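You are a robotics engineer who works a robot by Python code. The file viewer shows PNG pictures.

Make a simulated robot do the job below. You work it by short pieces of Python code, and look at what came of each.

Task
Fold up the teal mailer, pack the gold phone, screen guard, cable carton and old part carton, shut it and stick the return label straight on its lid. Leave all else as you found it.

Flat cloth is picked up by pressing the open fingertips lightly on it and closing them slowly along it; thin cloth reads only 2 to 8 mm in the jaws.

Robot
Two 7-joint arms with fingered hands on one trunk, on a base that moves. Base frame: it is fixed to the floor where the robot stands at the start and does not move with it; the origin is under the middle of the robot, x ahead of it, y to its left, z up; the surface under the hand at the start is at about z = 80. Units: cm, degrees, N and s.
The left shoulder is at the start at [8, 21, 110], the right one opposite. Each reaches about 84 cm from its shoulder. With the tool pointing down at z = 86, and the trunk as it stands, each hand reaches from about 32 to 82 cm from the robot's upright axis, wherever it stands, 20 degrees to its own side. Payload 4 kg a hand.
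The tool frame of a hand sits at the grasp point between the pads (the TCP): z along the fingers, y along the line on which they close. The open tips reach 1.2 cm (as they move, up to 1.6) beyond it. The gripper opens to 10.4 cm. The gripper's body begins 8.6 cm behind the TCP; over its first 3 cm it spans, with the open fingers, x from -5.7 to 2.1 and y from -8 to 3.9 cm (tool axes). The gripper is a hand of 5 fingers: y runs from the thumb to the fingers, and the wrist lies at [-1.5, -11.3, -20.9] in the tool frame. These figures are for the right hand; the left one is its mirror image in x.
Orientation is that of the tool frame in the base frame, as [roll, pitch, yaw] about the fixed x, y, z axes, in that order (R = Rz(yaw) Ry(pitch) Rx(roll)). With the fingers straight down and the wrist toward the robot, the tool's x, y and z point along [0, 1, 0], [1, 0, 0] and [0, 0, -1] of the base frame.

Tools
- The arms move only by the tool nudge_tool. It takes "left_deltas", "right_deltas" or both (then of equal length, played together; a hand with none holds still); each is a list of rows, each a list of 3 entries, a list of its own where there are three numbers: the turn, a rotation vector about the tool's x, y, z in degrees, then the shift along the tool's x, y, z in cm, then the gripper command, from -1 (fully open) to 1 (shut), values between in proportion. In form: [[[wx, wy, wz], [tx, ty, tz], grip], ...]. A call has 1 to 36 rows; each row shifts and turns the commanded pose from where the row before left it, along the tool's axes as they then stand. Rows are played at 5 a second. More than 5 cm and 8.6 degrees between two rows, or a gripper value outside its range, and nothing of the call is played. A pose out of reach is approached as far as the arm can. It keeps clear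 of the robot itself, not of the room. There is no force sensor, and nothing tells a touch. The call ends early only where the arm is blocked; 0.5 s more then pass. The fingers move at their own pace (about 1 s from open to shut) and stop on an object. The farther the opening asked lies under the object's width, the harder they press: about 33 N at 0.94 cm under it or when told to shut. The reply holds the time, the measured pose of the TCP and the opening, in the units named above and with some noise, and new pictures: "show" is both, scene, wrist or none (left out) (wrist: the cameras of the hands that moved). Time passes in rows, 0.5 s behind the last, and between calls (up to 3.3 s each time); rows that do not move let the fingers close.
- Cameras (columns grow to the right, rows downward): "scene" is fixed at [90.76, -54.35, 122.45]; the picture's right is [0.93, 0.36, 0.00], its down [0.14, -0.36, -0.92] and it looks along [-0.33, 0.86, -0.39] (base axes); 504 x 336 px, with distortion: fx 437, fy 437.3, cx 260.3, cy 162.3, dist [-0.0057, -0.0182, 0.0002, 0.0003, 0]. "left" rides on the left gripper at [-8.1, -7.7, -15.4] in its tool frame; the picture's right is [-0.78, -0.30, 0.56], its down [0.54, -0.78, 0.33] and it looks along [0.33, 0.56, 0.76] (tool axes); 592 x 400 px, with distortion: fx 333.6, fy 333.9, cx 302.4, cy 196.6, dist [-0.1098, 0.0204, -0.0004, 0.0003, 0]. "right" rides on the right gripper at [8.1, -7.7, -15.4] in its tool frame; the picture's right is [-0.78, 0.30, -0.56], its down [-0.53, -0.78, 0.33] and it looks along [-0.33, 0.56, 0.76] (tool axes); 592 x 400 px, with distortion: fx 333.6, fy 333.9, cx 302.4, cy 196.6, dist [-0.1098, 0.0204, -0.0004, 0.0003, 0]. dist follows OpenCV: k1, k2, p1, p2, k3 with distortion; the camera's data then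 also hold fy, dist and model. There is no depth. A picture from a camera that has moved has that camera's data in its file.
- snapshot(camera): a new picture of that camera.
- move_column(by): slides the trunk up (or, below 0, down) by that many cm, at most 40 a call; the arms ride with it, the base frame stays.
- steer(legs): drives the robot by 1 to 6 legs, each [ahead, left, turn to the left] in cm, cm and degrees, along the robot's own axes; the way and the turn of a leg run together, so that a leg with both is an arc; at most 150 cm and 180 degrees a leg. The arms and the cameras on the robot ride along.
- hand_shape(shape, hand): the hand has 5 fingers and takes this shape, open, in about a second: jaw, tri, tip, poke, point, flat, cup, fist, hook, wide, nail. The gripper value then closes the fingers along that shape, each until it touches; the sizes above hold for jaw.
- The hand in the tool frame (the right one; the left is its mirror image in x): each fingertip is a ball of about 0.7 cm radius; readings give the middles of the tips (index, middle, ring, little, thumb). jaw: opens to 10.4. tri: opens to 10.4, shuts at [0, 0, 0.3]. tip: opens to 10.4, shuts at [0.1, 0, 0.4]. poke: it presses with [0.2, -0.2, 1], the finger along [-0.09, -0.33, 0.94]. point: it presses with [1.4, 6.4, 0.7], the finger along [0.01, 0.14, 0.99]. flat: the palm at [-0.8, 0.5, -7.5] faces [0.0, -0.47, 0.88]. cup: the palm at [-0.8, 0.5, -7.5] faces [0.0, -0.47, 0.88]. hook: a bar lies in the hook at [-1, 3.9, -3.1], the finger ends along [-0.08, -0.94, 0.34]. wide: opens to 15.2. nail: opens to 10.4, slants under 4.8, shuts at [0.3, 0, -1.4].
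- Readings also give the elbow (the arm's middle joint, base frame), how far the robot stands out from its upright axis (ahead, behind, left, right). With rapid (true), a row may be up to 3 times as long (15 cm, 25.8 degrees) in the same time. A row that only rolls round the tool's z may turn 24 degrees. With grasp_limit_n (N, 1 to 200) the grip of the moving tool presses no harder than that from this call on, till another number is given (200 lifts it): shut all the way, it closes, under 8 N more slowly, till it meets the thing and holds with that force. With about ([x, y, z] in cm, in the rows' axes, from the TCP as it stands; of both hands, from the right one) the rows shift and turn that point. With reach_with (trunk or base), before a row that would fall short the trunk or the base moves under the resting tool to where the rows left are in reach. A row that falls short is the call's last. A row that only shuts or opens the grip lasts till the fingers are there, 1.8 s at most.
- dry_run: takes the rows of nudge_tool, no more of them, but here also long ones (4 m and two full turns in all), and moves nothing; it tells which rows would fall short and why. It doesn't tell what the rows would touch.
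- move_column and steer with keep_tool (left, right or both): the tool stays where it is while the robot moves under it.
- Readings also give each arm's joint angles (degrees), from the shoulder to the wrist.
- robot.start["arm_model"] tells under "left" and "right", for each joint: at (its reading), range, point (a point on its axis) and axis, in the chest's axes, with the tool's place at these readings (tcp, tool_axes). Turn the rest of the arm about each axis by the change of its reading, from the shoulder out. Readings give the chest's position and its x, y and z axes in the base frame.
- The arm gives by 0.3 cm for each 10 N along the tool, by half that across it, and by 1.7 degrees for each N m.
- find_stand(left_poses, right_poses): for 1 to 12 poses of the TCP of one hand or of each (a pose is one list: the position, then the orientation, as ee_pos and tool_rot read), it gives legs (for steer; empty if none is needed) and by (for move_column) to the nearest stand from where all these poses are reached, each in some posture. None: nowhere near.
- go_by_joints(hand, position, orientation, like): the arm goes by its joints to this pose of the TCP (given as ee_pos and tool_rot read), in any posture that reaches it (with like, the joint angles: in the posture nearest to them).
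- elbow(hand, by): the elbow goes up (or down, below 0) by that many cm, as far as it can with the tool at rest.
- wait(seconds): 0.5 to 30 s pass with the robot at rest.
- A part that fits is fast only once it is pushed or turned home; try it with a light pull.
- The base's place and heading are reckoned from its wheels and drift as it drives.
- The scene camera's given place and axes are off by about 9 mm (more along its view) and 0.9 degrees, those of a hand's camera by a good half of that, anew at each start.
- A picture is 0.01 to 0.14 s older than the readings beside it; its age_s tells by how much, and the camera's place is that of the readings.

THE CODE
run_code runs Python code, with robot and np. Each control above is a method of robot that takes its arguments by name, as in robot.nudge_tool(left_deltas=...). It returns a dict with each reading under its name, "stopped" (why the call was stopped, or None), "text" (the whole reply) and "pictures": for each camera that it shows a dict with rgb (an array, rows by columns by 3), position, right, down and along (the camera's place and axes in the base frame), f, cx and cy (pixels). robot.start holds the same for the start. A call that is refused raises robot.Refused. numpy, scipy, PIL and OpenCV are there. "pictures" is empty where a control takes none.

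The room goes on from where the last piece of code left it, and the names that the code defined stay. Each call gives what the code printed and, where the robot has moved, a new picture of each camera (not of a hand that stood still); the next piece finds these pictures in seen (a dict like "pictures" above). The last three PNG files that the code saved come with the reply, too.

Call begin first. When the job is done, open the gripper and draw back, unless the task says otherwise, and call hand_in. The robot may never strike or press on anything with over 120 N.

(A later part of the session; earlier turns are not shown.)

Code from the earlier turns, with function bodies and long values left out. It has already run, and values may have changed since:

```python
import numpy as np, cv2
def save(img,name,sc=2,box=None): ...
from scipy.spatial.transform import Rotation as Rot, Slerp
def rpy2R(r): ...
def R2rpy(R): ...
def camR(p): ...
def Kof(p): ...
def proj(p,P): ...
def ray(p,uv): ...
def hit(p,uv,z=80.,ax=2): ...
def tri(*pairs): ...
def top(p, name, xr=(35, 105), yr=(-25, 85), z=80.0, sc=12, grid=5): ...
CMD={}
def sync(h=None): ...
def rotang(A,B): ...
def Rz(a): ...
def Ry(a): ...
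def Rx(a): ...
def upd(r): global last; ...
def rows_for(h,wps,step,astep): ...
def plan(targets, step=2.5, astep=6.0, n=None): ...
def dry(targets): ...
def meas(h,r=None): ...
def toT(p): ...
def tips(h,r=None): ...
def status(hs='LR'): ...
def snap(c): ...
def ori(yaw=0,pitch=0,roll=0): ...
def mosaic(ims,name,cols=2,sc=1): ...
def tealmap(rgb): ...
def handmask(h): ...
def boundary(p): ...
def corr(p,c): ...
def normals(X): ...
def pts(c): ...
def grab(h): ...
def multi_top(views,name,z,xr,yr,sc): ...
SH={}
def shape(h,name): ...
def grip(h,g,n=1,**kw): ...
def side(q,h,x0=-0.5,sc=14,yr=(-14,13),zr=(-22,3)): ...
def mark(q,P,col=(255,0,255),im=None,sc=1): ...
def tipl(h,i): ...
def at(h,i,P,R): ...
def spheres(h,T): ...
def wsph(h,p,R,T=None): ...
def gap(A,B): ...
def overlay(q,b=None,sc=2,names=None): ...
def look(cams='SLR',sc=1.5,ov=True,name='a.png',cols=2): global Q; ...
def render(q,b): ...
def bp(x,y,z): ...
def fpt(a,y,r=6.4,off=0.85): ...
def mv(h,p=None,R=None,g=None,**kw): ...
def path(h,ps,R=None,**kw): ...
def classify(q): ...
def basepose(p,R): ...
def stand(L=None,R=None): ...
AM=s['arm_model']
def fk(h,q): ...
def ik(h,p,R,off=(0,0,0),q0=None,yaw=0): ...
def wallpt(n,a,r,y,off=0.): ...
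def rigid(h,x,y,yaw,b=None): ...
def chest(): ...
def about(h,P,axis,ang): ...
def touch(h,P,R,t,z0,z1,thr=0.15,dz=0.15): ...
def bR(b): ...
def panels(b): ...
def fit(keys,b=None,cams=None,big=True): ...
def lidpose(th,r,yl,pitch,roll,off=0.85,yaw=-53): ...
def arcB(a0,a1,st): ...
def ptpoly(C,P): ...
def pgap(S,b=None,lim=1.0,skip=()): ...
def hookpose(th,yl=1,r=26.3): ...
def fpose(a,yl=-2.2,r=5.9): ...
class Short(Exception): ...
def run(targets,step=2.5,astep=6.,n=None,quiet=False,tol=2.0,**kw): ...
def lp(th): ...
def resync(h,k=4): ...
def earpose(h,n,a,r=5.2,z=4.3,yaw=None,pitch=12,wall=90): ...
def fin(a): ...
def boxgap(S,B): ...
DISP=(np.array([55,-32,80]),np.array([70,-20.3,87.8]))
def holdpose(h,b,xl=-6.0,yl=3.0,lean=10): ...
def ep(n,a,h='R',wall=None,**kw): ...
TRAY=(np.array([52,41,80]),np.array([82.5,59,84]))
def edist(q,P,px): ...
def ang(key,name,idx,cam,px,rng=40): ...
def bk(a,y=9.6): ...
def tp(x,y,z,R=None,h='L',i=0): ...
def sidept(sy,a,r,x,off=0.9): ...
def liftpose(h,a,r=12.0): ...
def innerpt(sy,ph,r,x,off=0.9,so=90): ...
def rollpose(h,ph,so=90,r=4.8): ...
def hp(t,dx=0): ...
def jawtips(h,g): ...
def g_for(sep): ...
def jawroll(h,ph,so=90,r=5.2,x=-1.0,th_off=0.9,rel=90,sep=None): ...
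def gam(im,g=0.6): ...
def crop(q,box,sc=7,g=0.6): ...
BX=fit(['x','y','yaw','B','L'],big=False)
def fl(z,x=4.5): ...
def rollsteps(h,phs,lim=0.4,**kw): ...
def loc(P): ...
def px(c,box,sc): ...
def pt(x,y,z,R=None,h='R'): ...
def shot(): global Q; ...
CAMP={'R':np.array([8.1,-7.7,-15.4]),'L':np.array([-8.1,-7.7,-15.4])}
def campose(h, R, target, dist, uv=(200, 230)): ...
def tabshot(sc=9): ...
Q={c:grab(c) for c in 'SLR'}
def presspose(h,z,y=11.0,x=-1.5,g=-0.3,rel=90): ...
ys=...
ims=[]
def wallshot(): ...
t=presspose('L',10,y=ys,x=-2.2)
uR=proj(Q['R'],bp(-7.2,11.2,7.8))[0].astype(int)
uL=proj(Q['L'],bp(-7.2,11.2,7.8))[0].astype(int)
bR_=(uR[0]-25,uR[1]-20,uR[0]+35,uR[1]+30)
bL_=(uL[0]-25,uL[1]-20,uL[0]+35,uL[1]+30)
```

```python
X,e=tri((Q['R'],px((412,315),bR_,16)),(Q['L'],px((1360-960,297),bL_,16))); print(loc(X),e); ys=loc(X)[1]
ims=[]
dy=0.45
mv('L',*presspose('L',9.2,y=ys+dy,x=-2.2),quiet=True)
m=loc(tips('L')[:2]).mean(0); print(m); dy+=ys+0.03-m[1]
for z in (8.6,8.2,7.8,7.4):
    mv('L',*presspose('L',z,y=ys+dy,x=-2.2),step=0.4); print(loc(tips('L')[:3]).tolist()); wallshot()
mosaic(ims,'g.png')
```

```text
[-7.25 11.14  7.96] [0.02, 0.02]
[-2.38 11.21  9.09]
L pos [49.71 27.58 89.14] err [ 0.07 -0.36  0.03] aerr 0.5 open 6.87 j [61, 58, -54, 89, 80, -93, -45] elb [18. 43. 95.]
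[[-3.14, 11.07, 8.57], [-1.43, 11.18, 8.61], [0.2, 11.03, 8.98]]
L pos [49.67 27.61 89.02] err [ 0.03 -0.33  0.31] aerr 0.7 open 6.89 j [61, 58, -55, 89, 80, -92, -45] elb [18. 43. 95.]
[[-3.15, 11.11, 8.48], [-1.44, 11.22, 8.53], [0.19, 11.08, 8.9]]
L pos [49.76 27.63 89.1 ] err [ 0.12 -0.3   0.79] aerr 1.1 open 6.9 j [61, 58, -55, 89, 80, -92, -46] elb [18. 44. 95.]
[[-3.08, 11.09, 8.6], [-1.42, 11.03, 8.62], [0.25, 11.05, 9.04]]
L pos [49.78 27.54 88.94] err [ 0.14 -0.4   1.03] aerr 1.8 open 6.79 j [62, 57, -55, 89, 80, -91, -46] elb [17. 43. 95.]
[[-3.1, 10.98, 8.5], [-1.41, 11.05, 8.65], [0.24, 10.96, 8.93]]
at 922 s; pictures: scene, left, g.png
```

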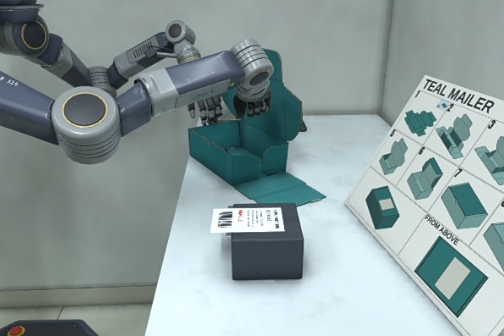

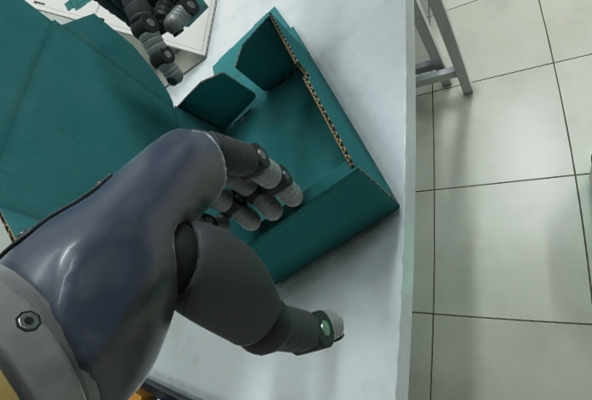

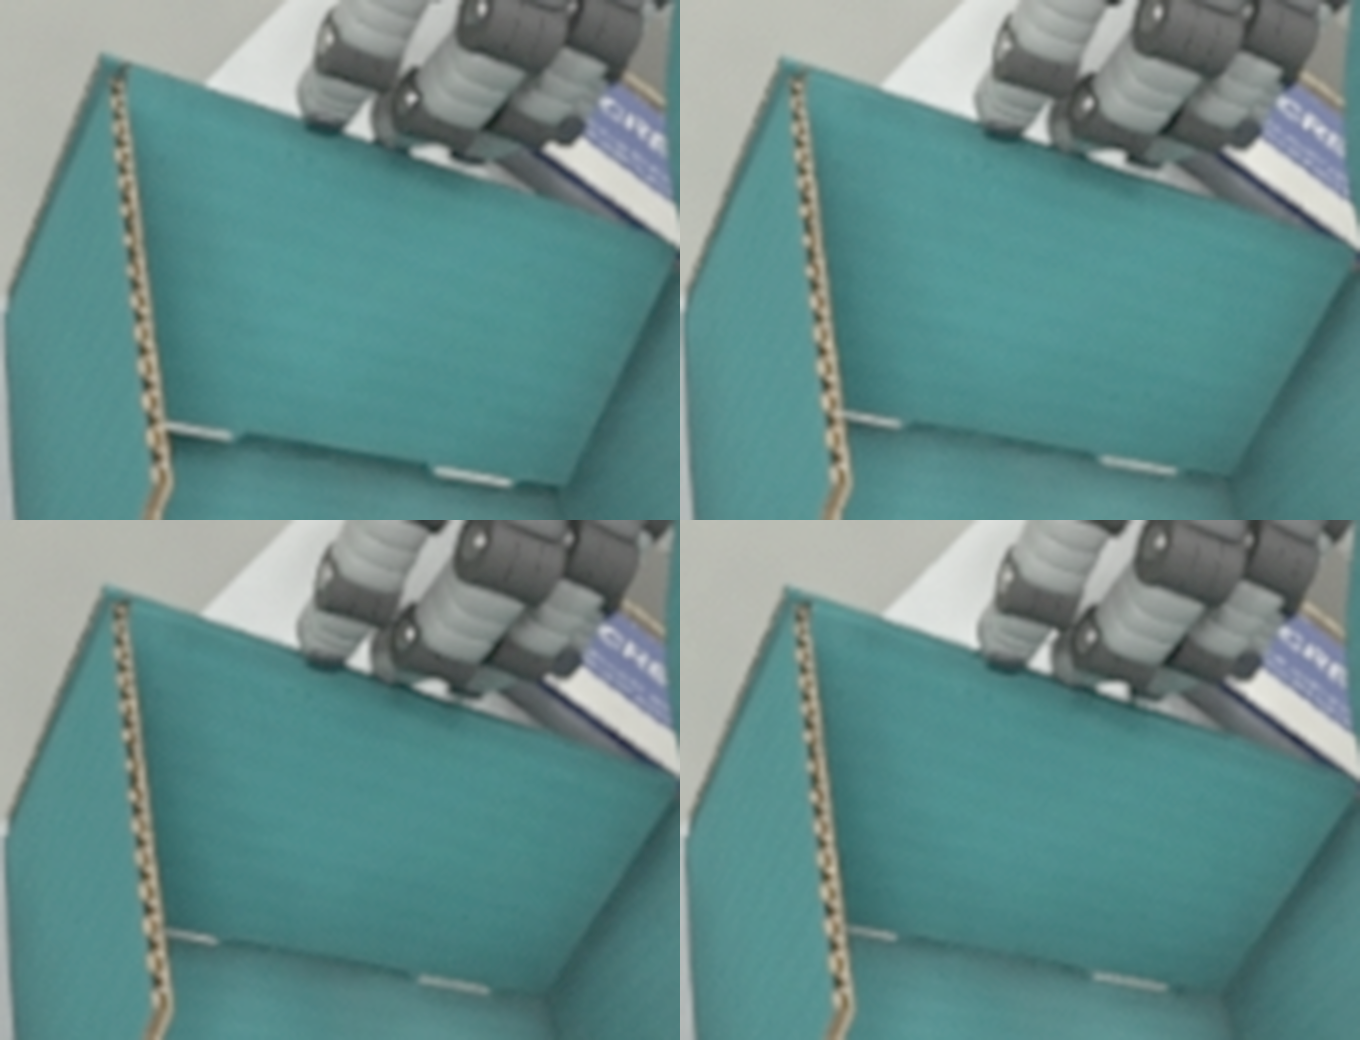

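```python
Q={c:grab(c) for c in 'SLR'}
BX.update(fit(['x','y','yaw','B','L'],big=False))
bx=(135,120,275,180)
a=crop(Q['R'],bx,12)
im=a.copy()
for y in (8,9,10,11):
    u=proj(Q['R'],[bp(x,y,0.15) for x in np.linspace(-7,7,8)])
    cv2.polylines(im,[np.round((u-bx[:2]+.5)*12-.5).astype(np.int32)],False,(255,80,0),1,cv2.LINE_AA)
mosaic([a,im],'f.png',cols=1)
print(loc(Q['R']['position']))
```

```text
fit 3753 {'x': 59.4, 'y': 15.5, 'yaw': 29.3, 'B': 88.4, 'L': 4.5}
[-14.87 -13.17  25.  ]
at 922 s; pictures: f.png
```

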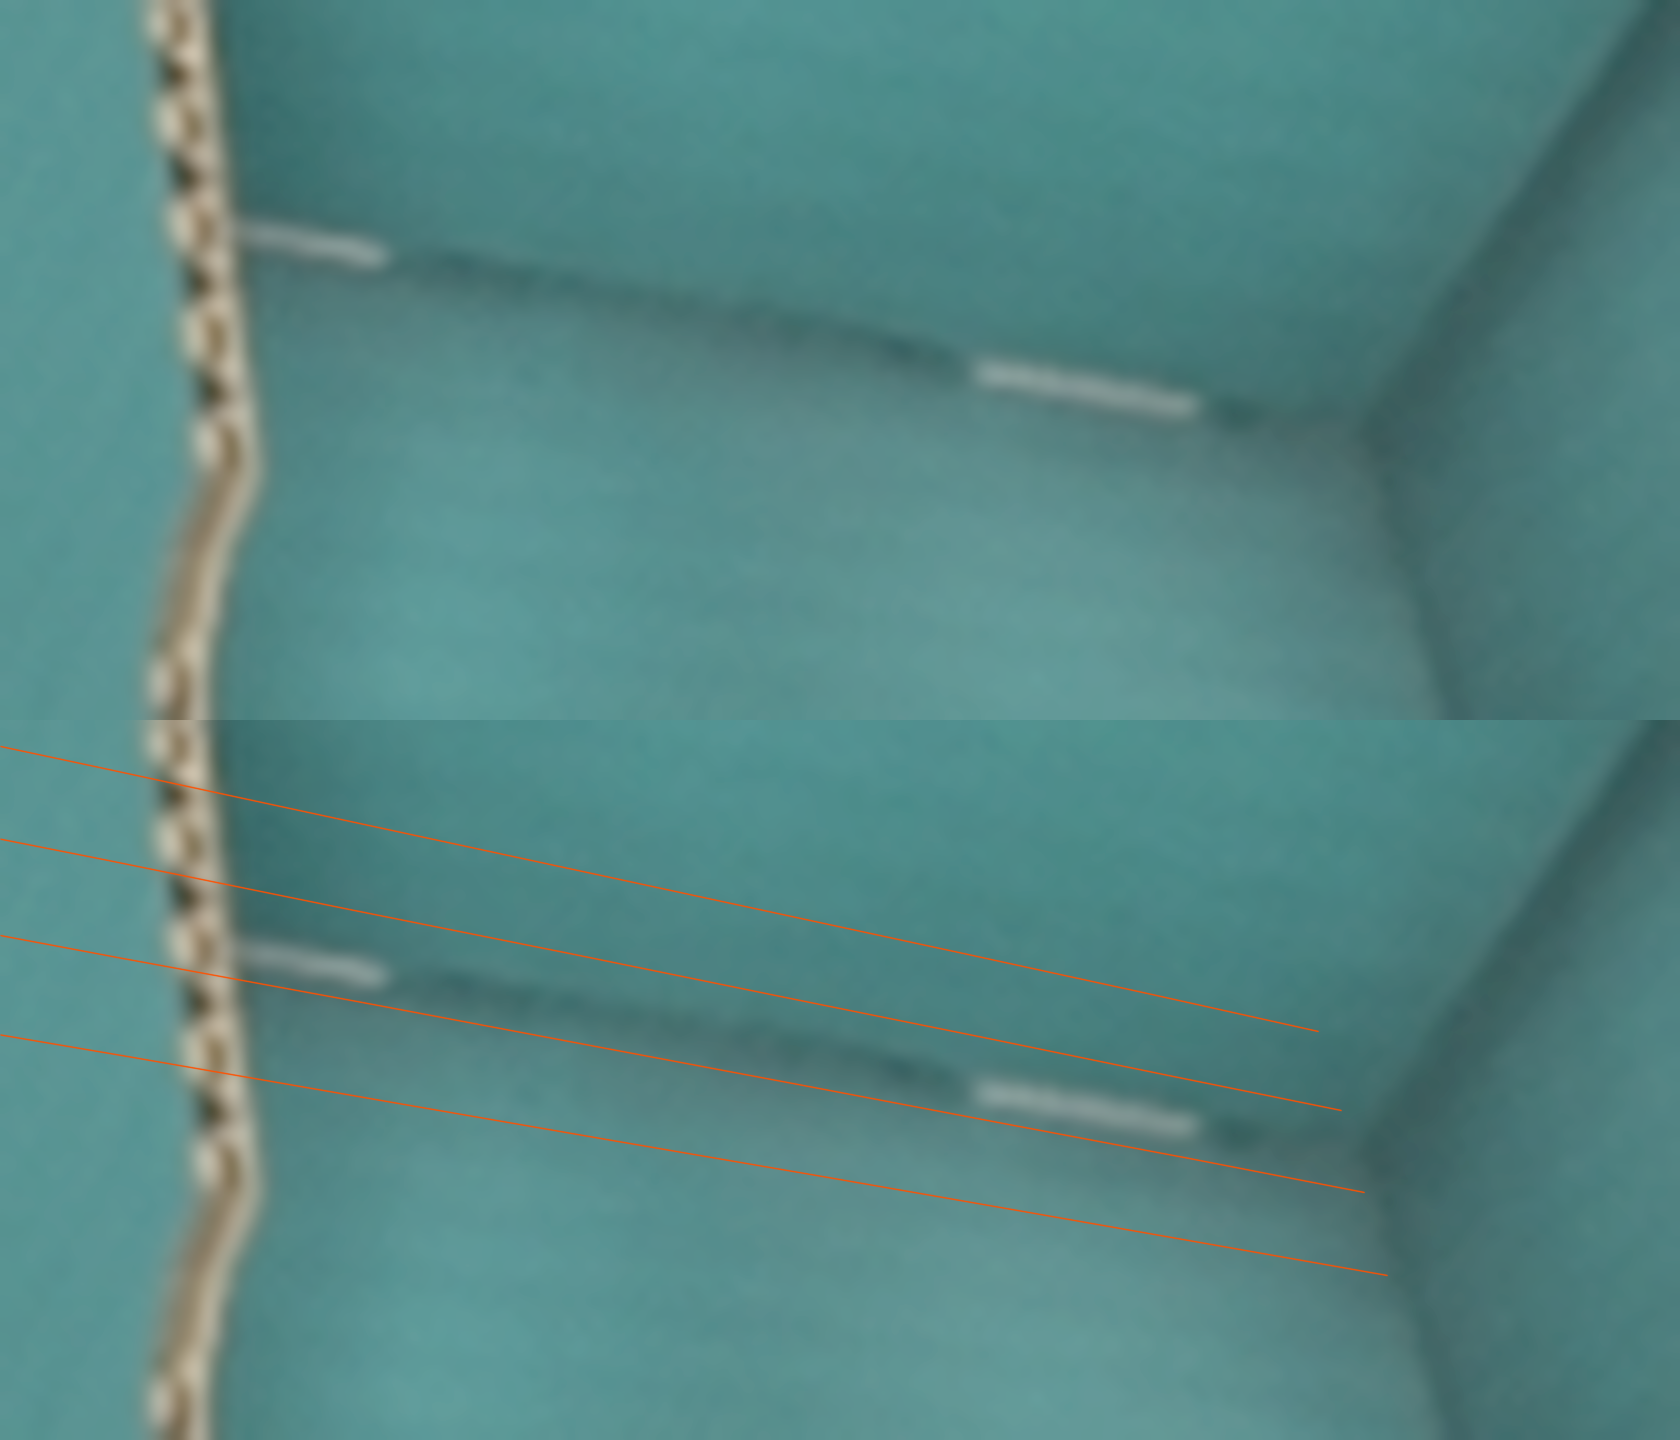

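```python
ims=[]
def wallshot():
    q=grab('R'); ims.append(crop(q,(125,40,295,180),5))
wallshot()
p0=CMD['L'][0].copy(); ey=Rz(BX['yaw'])@np.array([0,1.,0])
for k in (1,2,3):
    try:
        mv('L',p0-[0,0,0.25*k]-ey*0.04*k,step=0.25,tol=2.6)
    except Short: print('short'); break
    print(loc(tips('L')[:3]).tolist()); wallshot()
mosaic(ims,'g.png')
```

```text
L pos [49.77 27.54 88.9 ] err [ 0.11 -0.36  1.24] aerr 2.0 open 6.82 j [62, 57, -55, 89, 81, -91, -46] elb [17. 43. 95.]
[[-3.1, 11.11, 8.46], [-1.41, 11.17, 8.62], [0.23, 11.09, 8.92]]
L pos [49.75 27.53 88.86] err [ 0.07 -0.34  1.45] aerr 2.5 open 6.75 j [62, 56, -54, 89, 81, -91, -47] elb [17. 43. 94.]
[[-3.12, 11.18, 8.47], [-1.45, 11.18, 8.62], [0.2, 11.09, 8.91]]
L pos [49.78 27.5  88.85] err [ 0.08 -0.33  1.69] aerr 2.9 open 6.74 j [62, 56, -54, 89, 81, -91, -47] elb [17. 43. 94.]
[[-3.12, 11.14, 8.48], [-1.45, 11.13, 8.63], [0.2, 11.04, 8.94]]
at 925 s; pictures: scene, g.png
```

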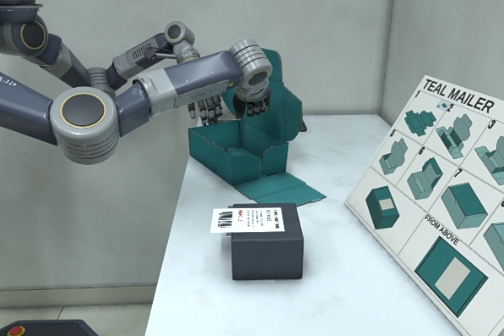

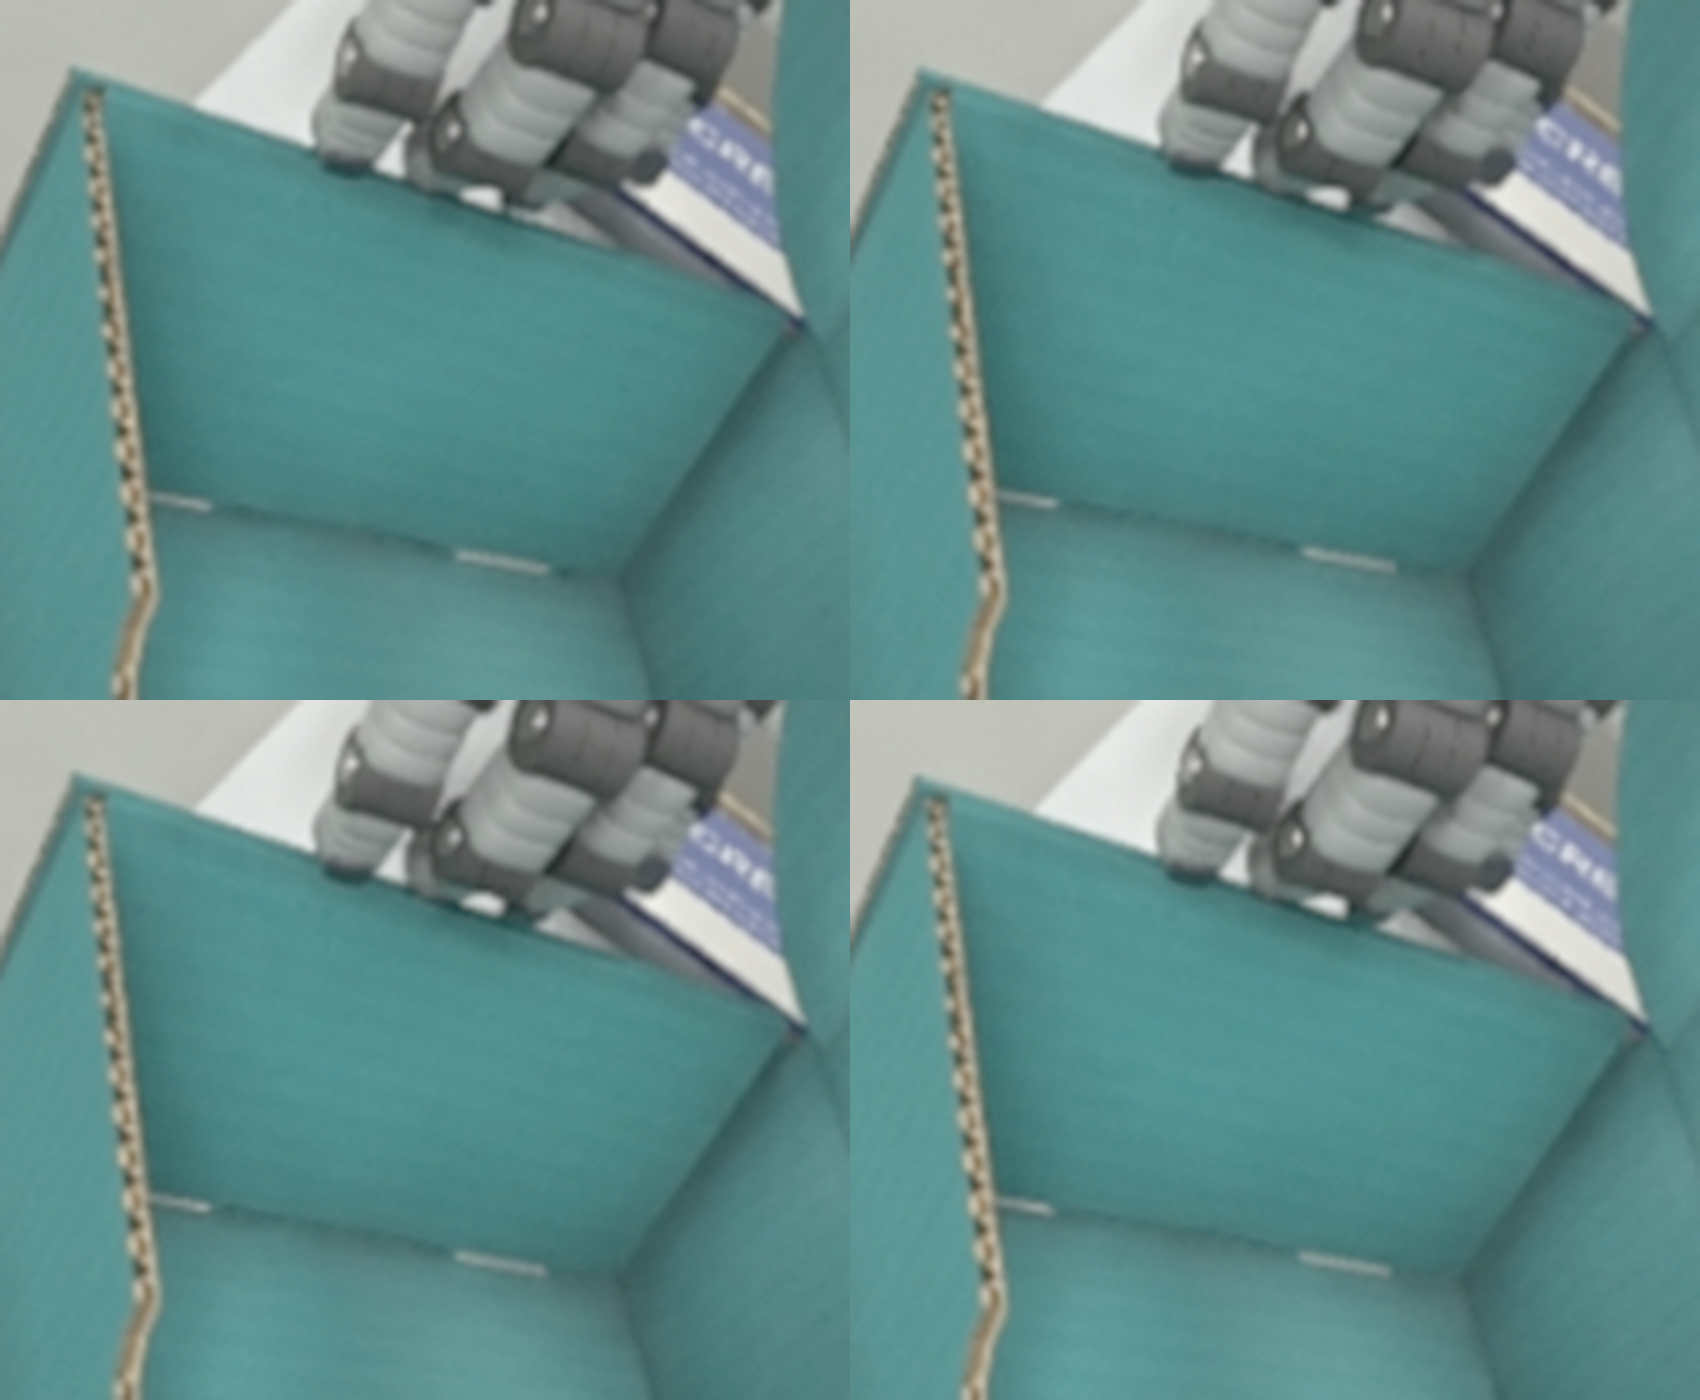

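```python
def avg(c,n=4):
    qs=[grab(c) for _ in range(n)]; q=qs[-1]; q['rgb']=np.mean([k['rgb'] for k in qs],0).round().astype(np.uint8); return q
def endshots():
    o=[]
    for c in 'RL':
        q=avg(c); Q[c]=q; u=proj(q,bp(-7.2,11.2,7.8))[0].astype(int); b=(u[0]-20,u[1]-15,u[0]+30,u[1]+25); print(c,[int(v) for v in b]); o.append(crop(q,b,19,g=0.7))
    return o
A_=endshots(); Qp=dict(Q)
mv('L',CMD['L'][0]+[0,0,2.0],step=0.5); mv('L',CMD['L'][0]+[0,0,1.0],step=0.5)
B_=endshots()
mosaic(A_+B_,'f.png')
ims=[]; wallshot(); mosaic(ims,'g.png')
```

```text
R [126, 43, 176, 83]
L [326, 146, 376, 186]
L pos [49.77 27.53 89.31] err [ 0.07 -0.3   0.15] aerr 0.3 open 7.48 j [61, 58, -54, 89, 80, -93, -45] elb [18. 43. 95.]
L pos [49.68 27.72 90.08] err [-0.02 -0.11 -0.08] aerr 0.5 open 6.85 j [60, 59, -54, 90, 81, -94, -44] elb [18. 43. 96.]
R [121, 41, 171, 81]
L [332, 153, 382, 193]
at 927 s; pictures: scene, left, f.png, g.png
```

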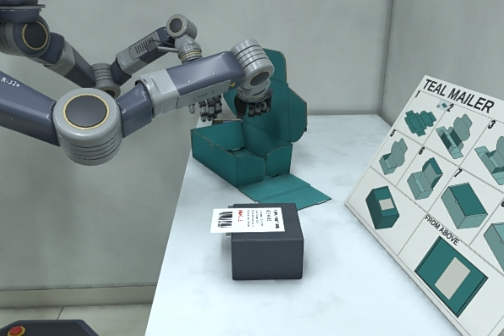

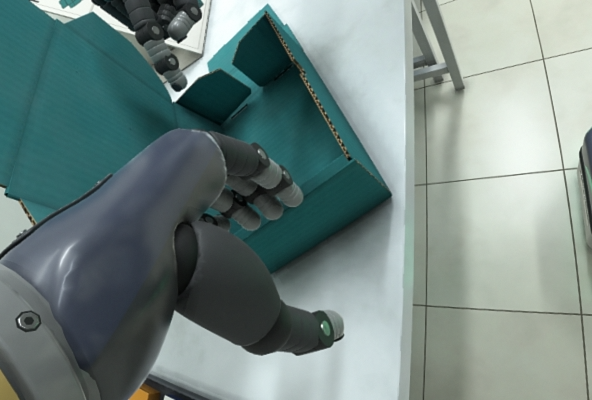

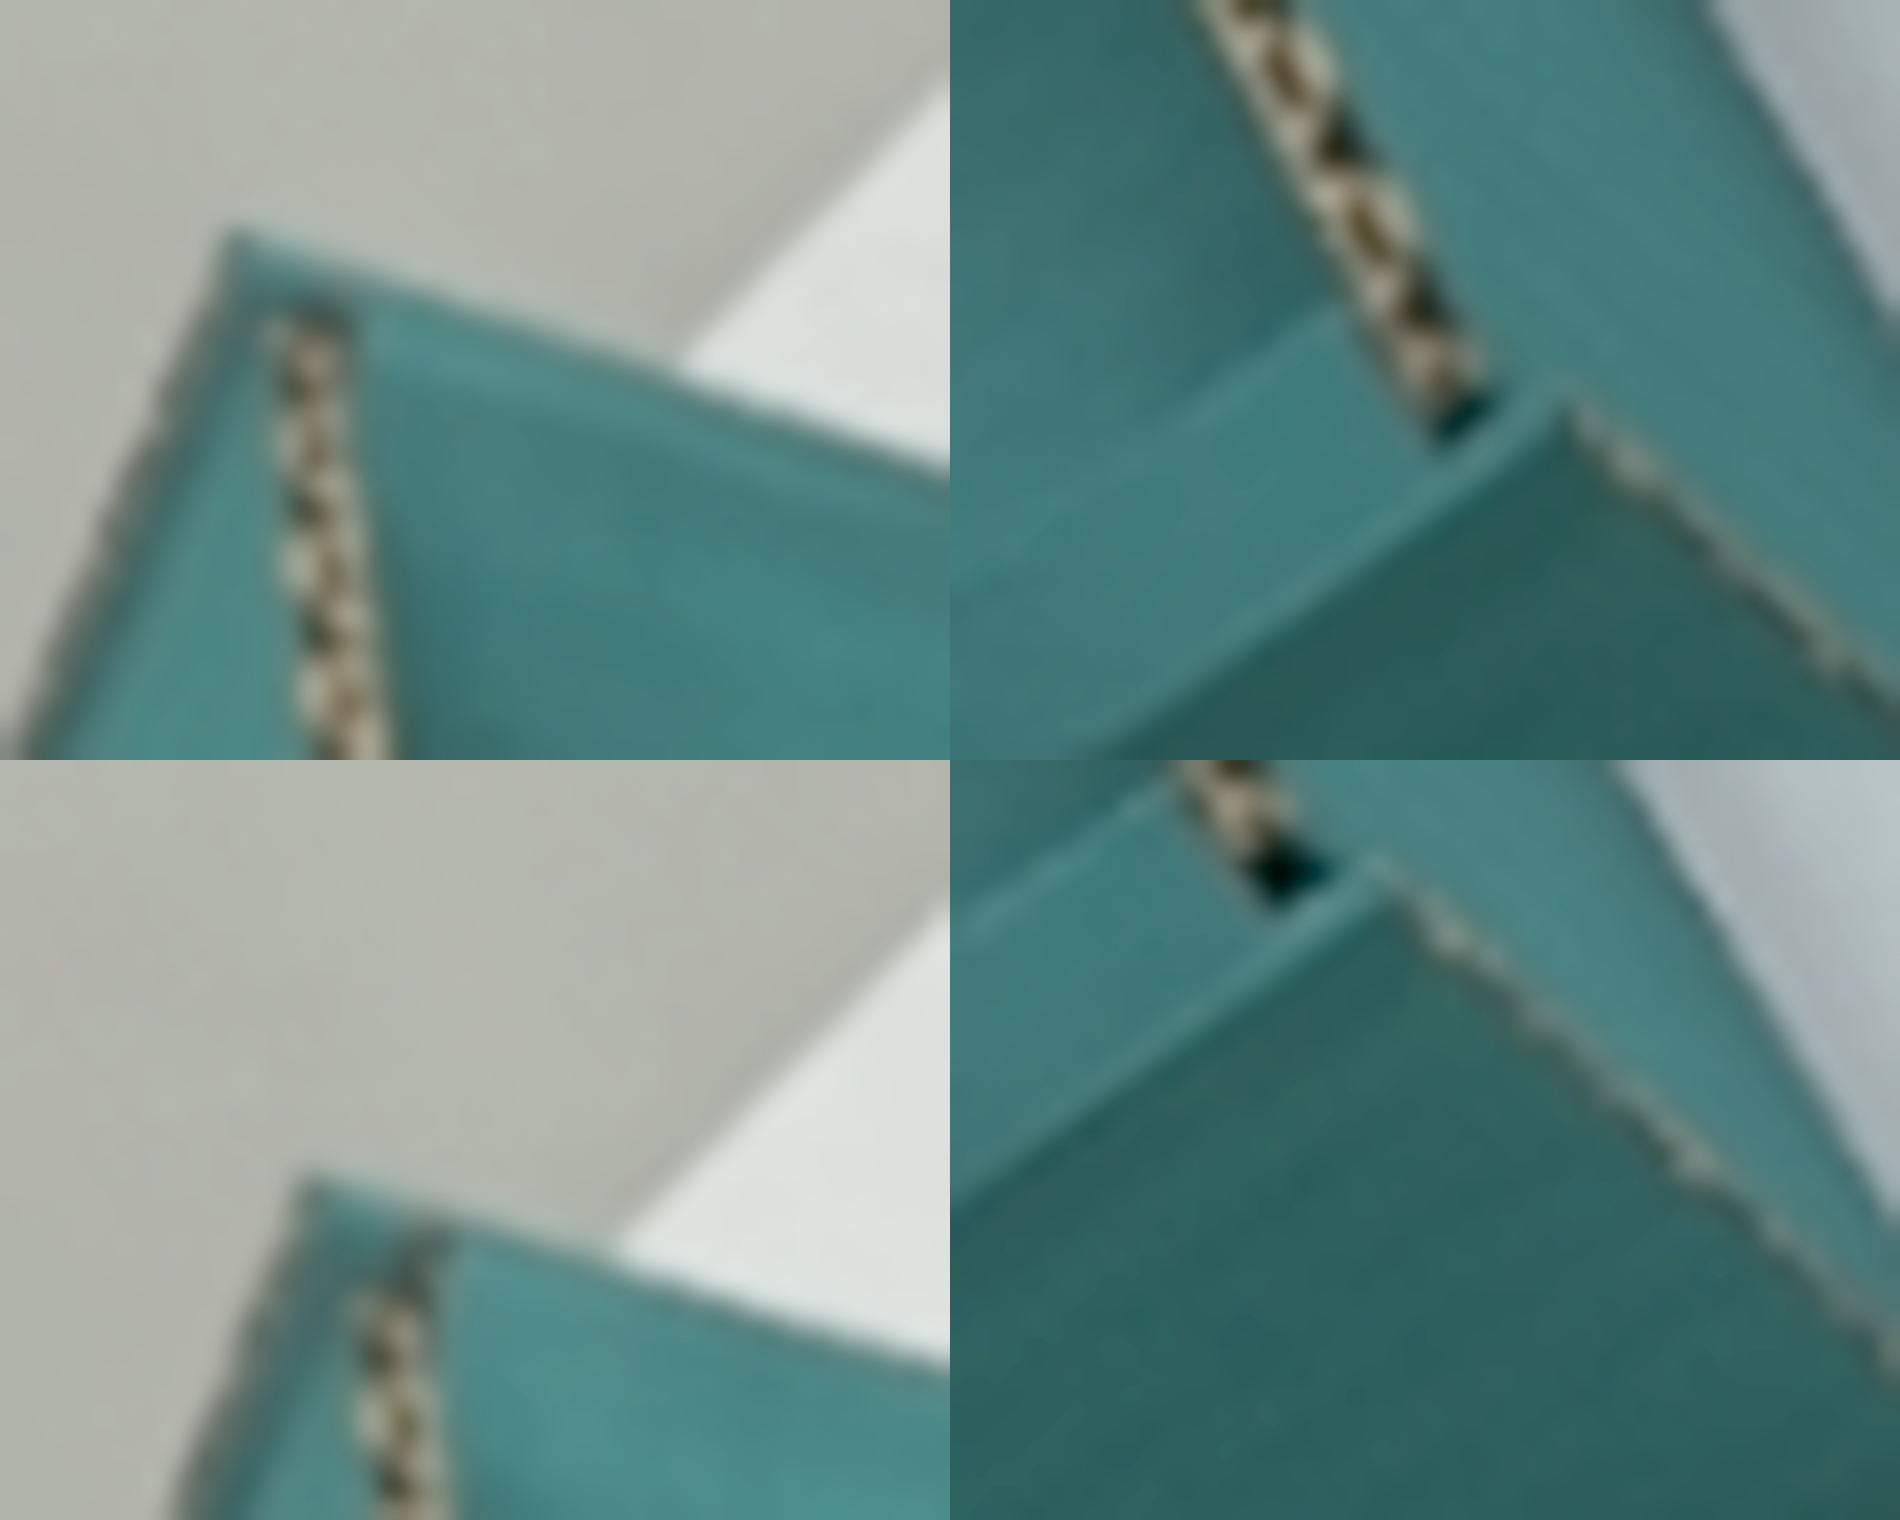

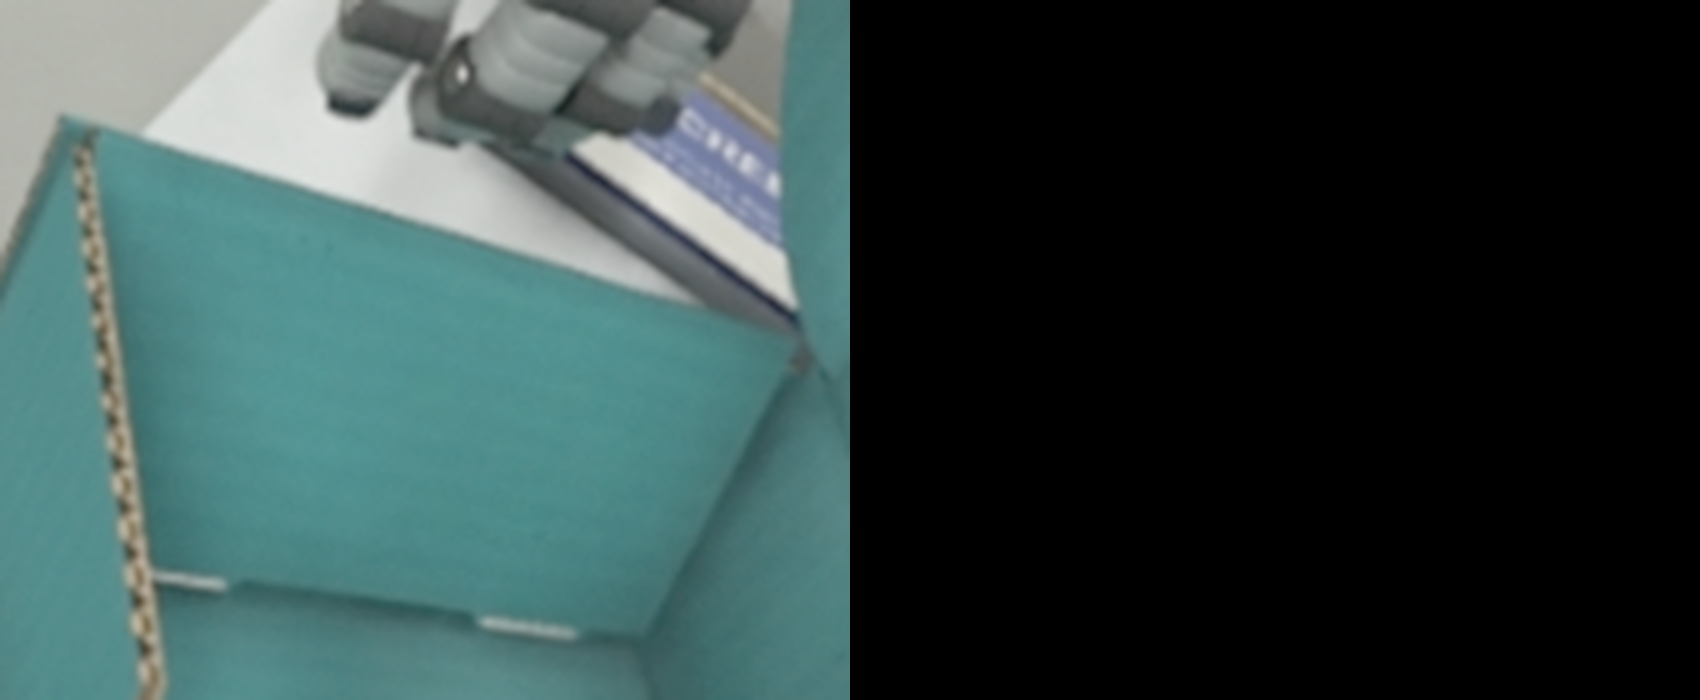

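```python
mv('L',CMD['L'][0]+np.array([-6,3,6]),quiet=True)
look('SLR',1.5,ov=False)
BX.update(fit(['x','y','yaw','B','L'],b=dict(BX,x=60,y=14.8),big=True))
BX.update(FR=89,BR=88)
print(AM['right']['range'])
TF=np.array(SH['fist'][1][0],float)
for yw in (-60,-30,0,30):
  for pc in (0,15):
    for uv in ((150,300),(120,200)):
      R=ori(BX['yaw']+yw,pc); p,R=campose('R',R,bp(-3.9,-11,0.2),20,uv); S=wsph('R',p,R)
      print(yw,pc,uv,loc(p),loc(p+R@CAMP['R']),'minz %.1f'%(S[:,2]-S[:,3]).min(),pgap(S,lim=1.0),ik('R',p,R)[:1])
```

```text
fit 4114 {'x': 60.2, 'y': 14.4, 'yaw': 29.8, 'B': 87.9, 'L': 4.7}
[[-107.0, 107.0], [-66.0, 124.0], [-147.0, 147.0], [2.0, 147.0], [-164.0, 164.0], [-115.0, 115.0], [-172.0, 172.0]]
-60 0 (150, 300) [ -6.23 -18.56   4.28] [-3.07 -7.84 19.68] minz 83.7 {} (0.0,)
-60 0 (120, 200) [-11.68 -17.42   3.48] [-8.52 -6.7  18.88] minz 82.9 {} (0.0,)
-60 15 (150, 300) [ -6.85 -17.49   5.53] [-5.55 -3.55 18.41] minz 86.6 {} (0.0,)
-60 15 (120, 200) [-12.14 -16.64   3.8 ] [-10.83  -2.69  16.68] minz 84.9 {} (0.0,)
-30 0 (150, 300) [ -2.14 -18.71   4.28] [-4.76 -7.85 19.68] minz 83.7 {} (0.0,)
-30 0 (120, 200) [ -7.43 -20.45   3.48] [-10.05  -9.59  18.88] minz 82.9 {} (0.0,)
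-30 15 (150, 300) [ -3.21 -18.1    5.53] [-9.05 -5.37 18.41] minz 86.6 {} (0.0,)
-30 15 (120, 200) [ -8.21 -20.     3.8 ] [-14.06  -7.27  16.68] minz 84.9 {} (0.0,)
0 0 (150, 300) [  1.48 -16.8    4.28] [-6.22 -8.7  19.68] minz 83.7 {'DR': (0.1, 'ix2')} (0.0,)
0 0 (120, 200) [ -2.23 -20.95   3.48] [ -9.93 -12.85  18.88] minz 82.9 {} (0.0,)
0 15 (150, 300) [  0.24 -16.8    5.53] [-11.18  -8.7   18.41] minz 86.6 {} (0.0,)
0 15 (120, 200) [ -3.14 -20.95   3.8 ] [-14.56 -12.85  16.68] minz 84.9 {} (0.0,)
30 0 (150, 300) [  3.66 -13.33   4.28] [ -7.06 -10.17  19.68] minz 83.7 {'B': (-0.4, 'ix3'), 'BR': (-0.7, 'th4'), 'L': (-1.0, 'ix1'), 'DR': (-1.6, 'palm')} (0.0,)
30 0 (120, 200) [  2.52 -18.78   3.48] [ -8.2  -15.62  18.88] minz 82.9 {'DR': (0.1, 'ix2')} (0.36,)
30 15 (150, 300) [  2.59 -13.95   5.53] [-11.35 -12.65  18.41] minz 86.6 {'B': (-0.2, 'ix5'), 'BR': (0.7, 'ix5'), 'L': (-0.2, 'ix5'), 'DR': (-0.1, 'ix4')} (0.0,)
30 15 (120, 200) [  1.74 -19.24   3.8 ] [-12.21 -17.93  16.68] minz 84.9 {} (0.0,)
at 928 s; pictures: scene, left, a.png
```

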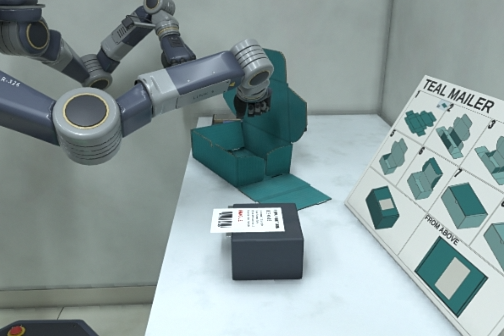

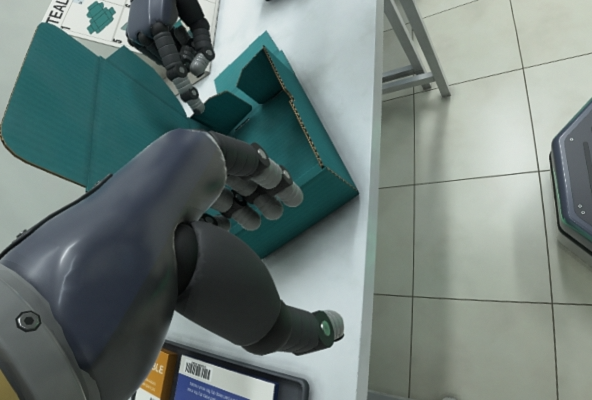

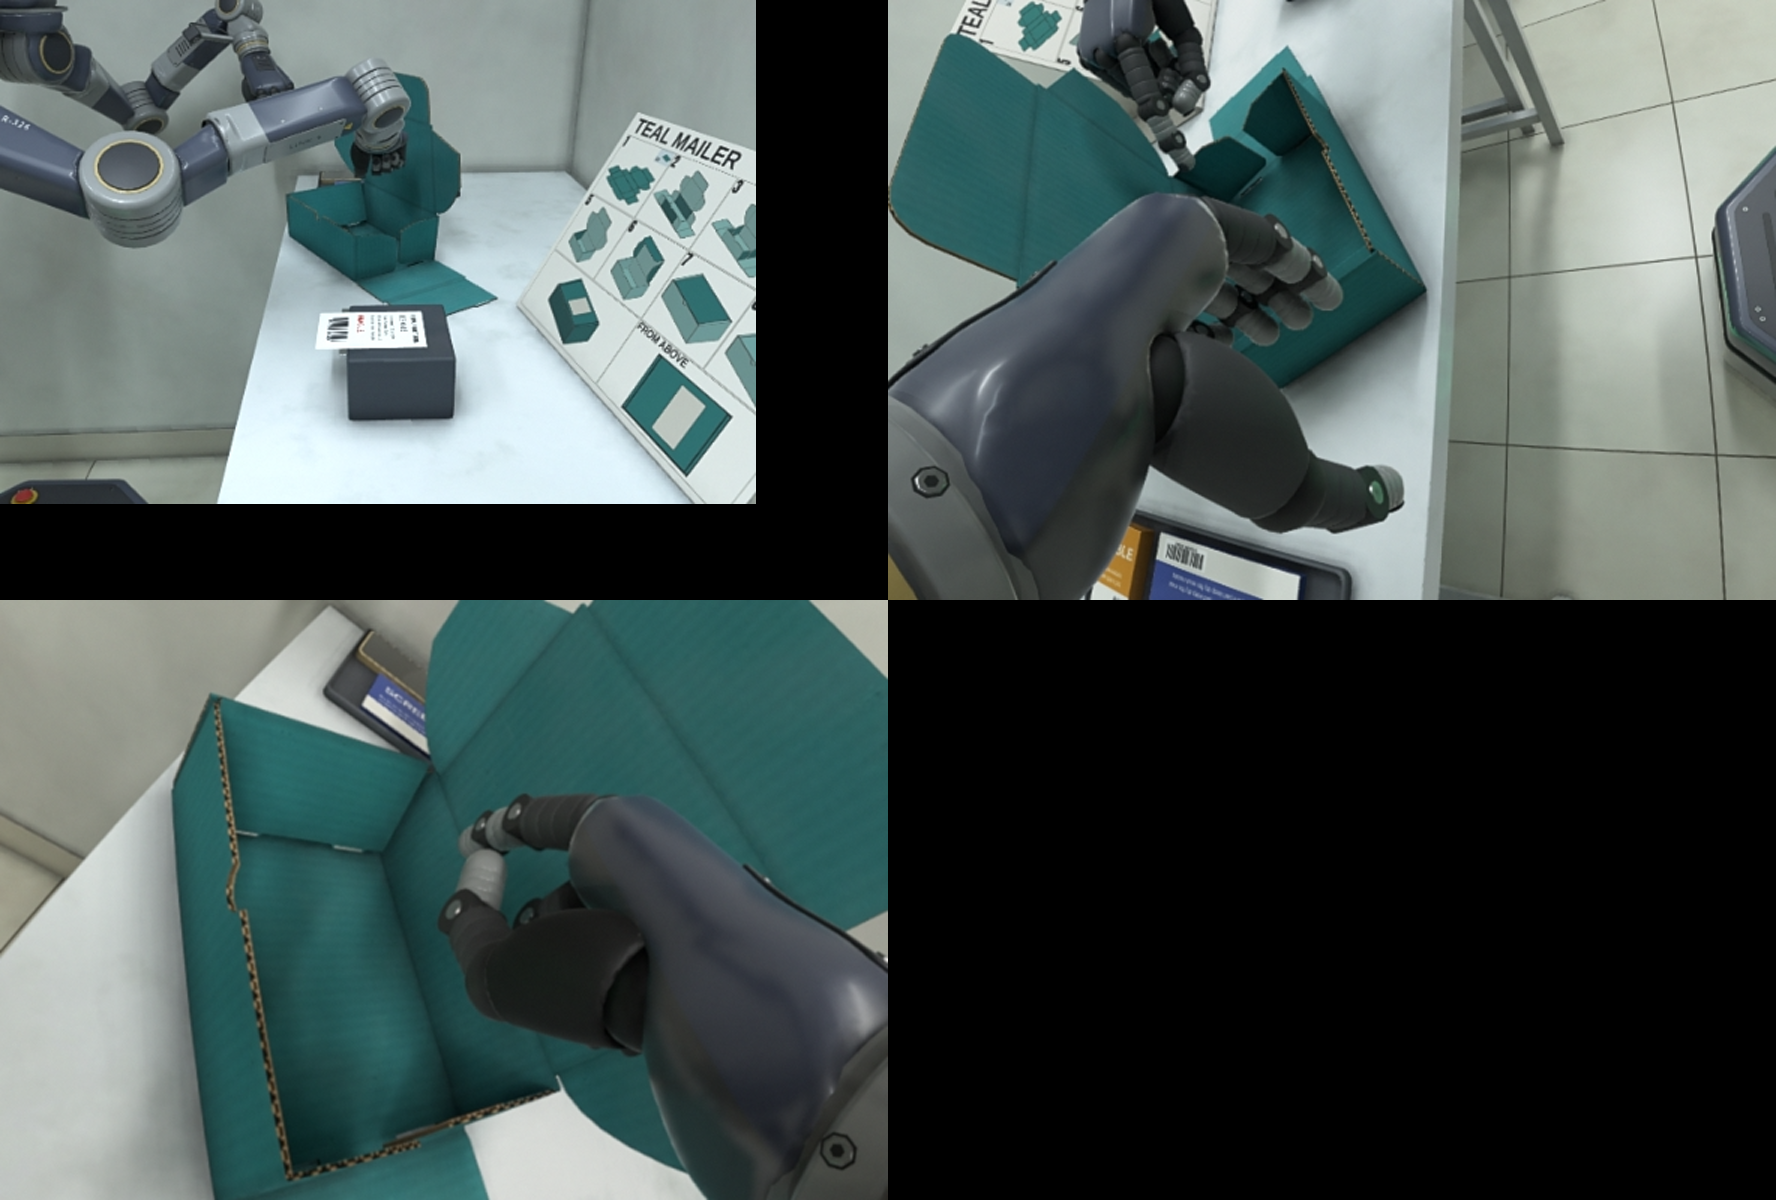

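```python
def checkpath(h,tg,T=None,lim=1.0,n=6,skip=()):
    p0,R0=CMD[h]; out=[]
    for p,R,*_ in tg:
        p=p0 if p is None else p; R=R0 if R is None else R
        w=Rot.from_matrix(R0.T@R).as_rotvec(); worst={}; mz=999; dg=99; tg_=99; og=99
        o='L' if h=='R' else 'R'; So=wsph(o,*CMD[o])
        for k in range(1,n+1):
            S=wsph(h,p0+(p-p0)*k/n,R0@Rot.from_rotvec(w*k/n).as_matrix(),T)
            for a,b in pgap(S,lim=lim,skip=skip).items():
                if a not in worst or b[0]<worst[a][0]: worst[a]=b
            mz=min(mz,(S[:,2]-S[:,3]).min()); dg=min(dg,boxgap(S,DISP)[0]); tg_=min(tg_,boxgap(S,TRAY)[0]); og=min(og,gap(S,So)[0])
        print(worst,'minz %.1f disp %.1f tray %.1f other %.1f'%(mz,dg,tg_,og),ik(h,p,R)); p0,R0=p,R
R=ori(BX['yaw']-45,10); p,R=campose('R',R,bp(-3.9,-11,0.2),19,(150,300))
tg=[(bp(-7,-16,14),ori(BX['yaw']+10,10),None),(p+[0,0,6],R,None),(p,R,None)]
checkpath('R',tg)
run({'R':tg})
q=avg('R',6); Q['R']=q; print(loc(q['position']))
u=proj(q,bp(-3.9,-11,0.2))[0].astype(int); b=(u[0]-45,u[1]-40,u[0]+45,u[1]+40)
u2=proj(q,bp(3.9,-11,0.2))[0].astype(int); b2=(u2[0]-45,u2[1]-40,u2[0]+45,u2[1]+40)
mosaic([crop(q,b,11,g=0.45),crop(q,b2,11,g=0.45)],'f.png')
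```

```text
{} minz 93.3 disp 17.7 tray 29.6 other 18.5 (0.0, [19, 65, -52, 79, 52, -71, 1], [33.0, -32.0, 97.0], [52.0, -14.0, 113.0])
{} minz 90.8 disp 13.2 tray 37.2 other 18.2 (0.0, [3, 65, -57, 71, 10, -88, 61], [35.0, -25.0, 98.0], [51.0, -2.0, 109.0])
{} minz 84.8 disp 10.8 tray 34.5 other 17.9 (0.0, [3, 58, -57, 69, 5, -82, 63], [33.0, -25.0, 95.0], [51.0, -2.0, 103.0])
R pos [65.44 -4.16 84.38] err [ 0.   -0.12  0.02] aerr 0.4 open 0.02 j [9, 66, -73, 70, 16, -80, 73] elb [ 33. -28. 100.]
[-6.32 -5.55 18.21]
at 934 s; pictures: scene, right, f.png
```

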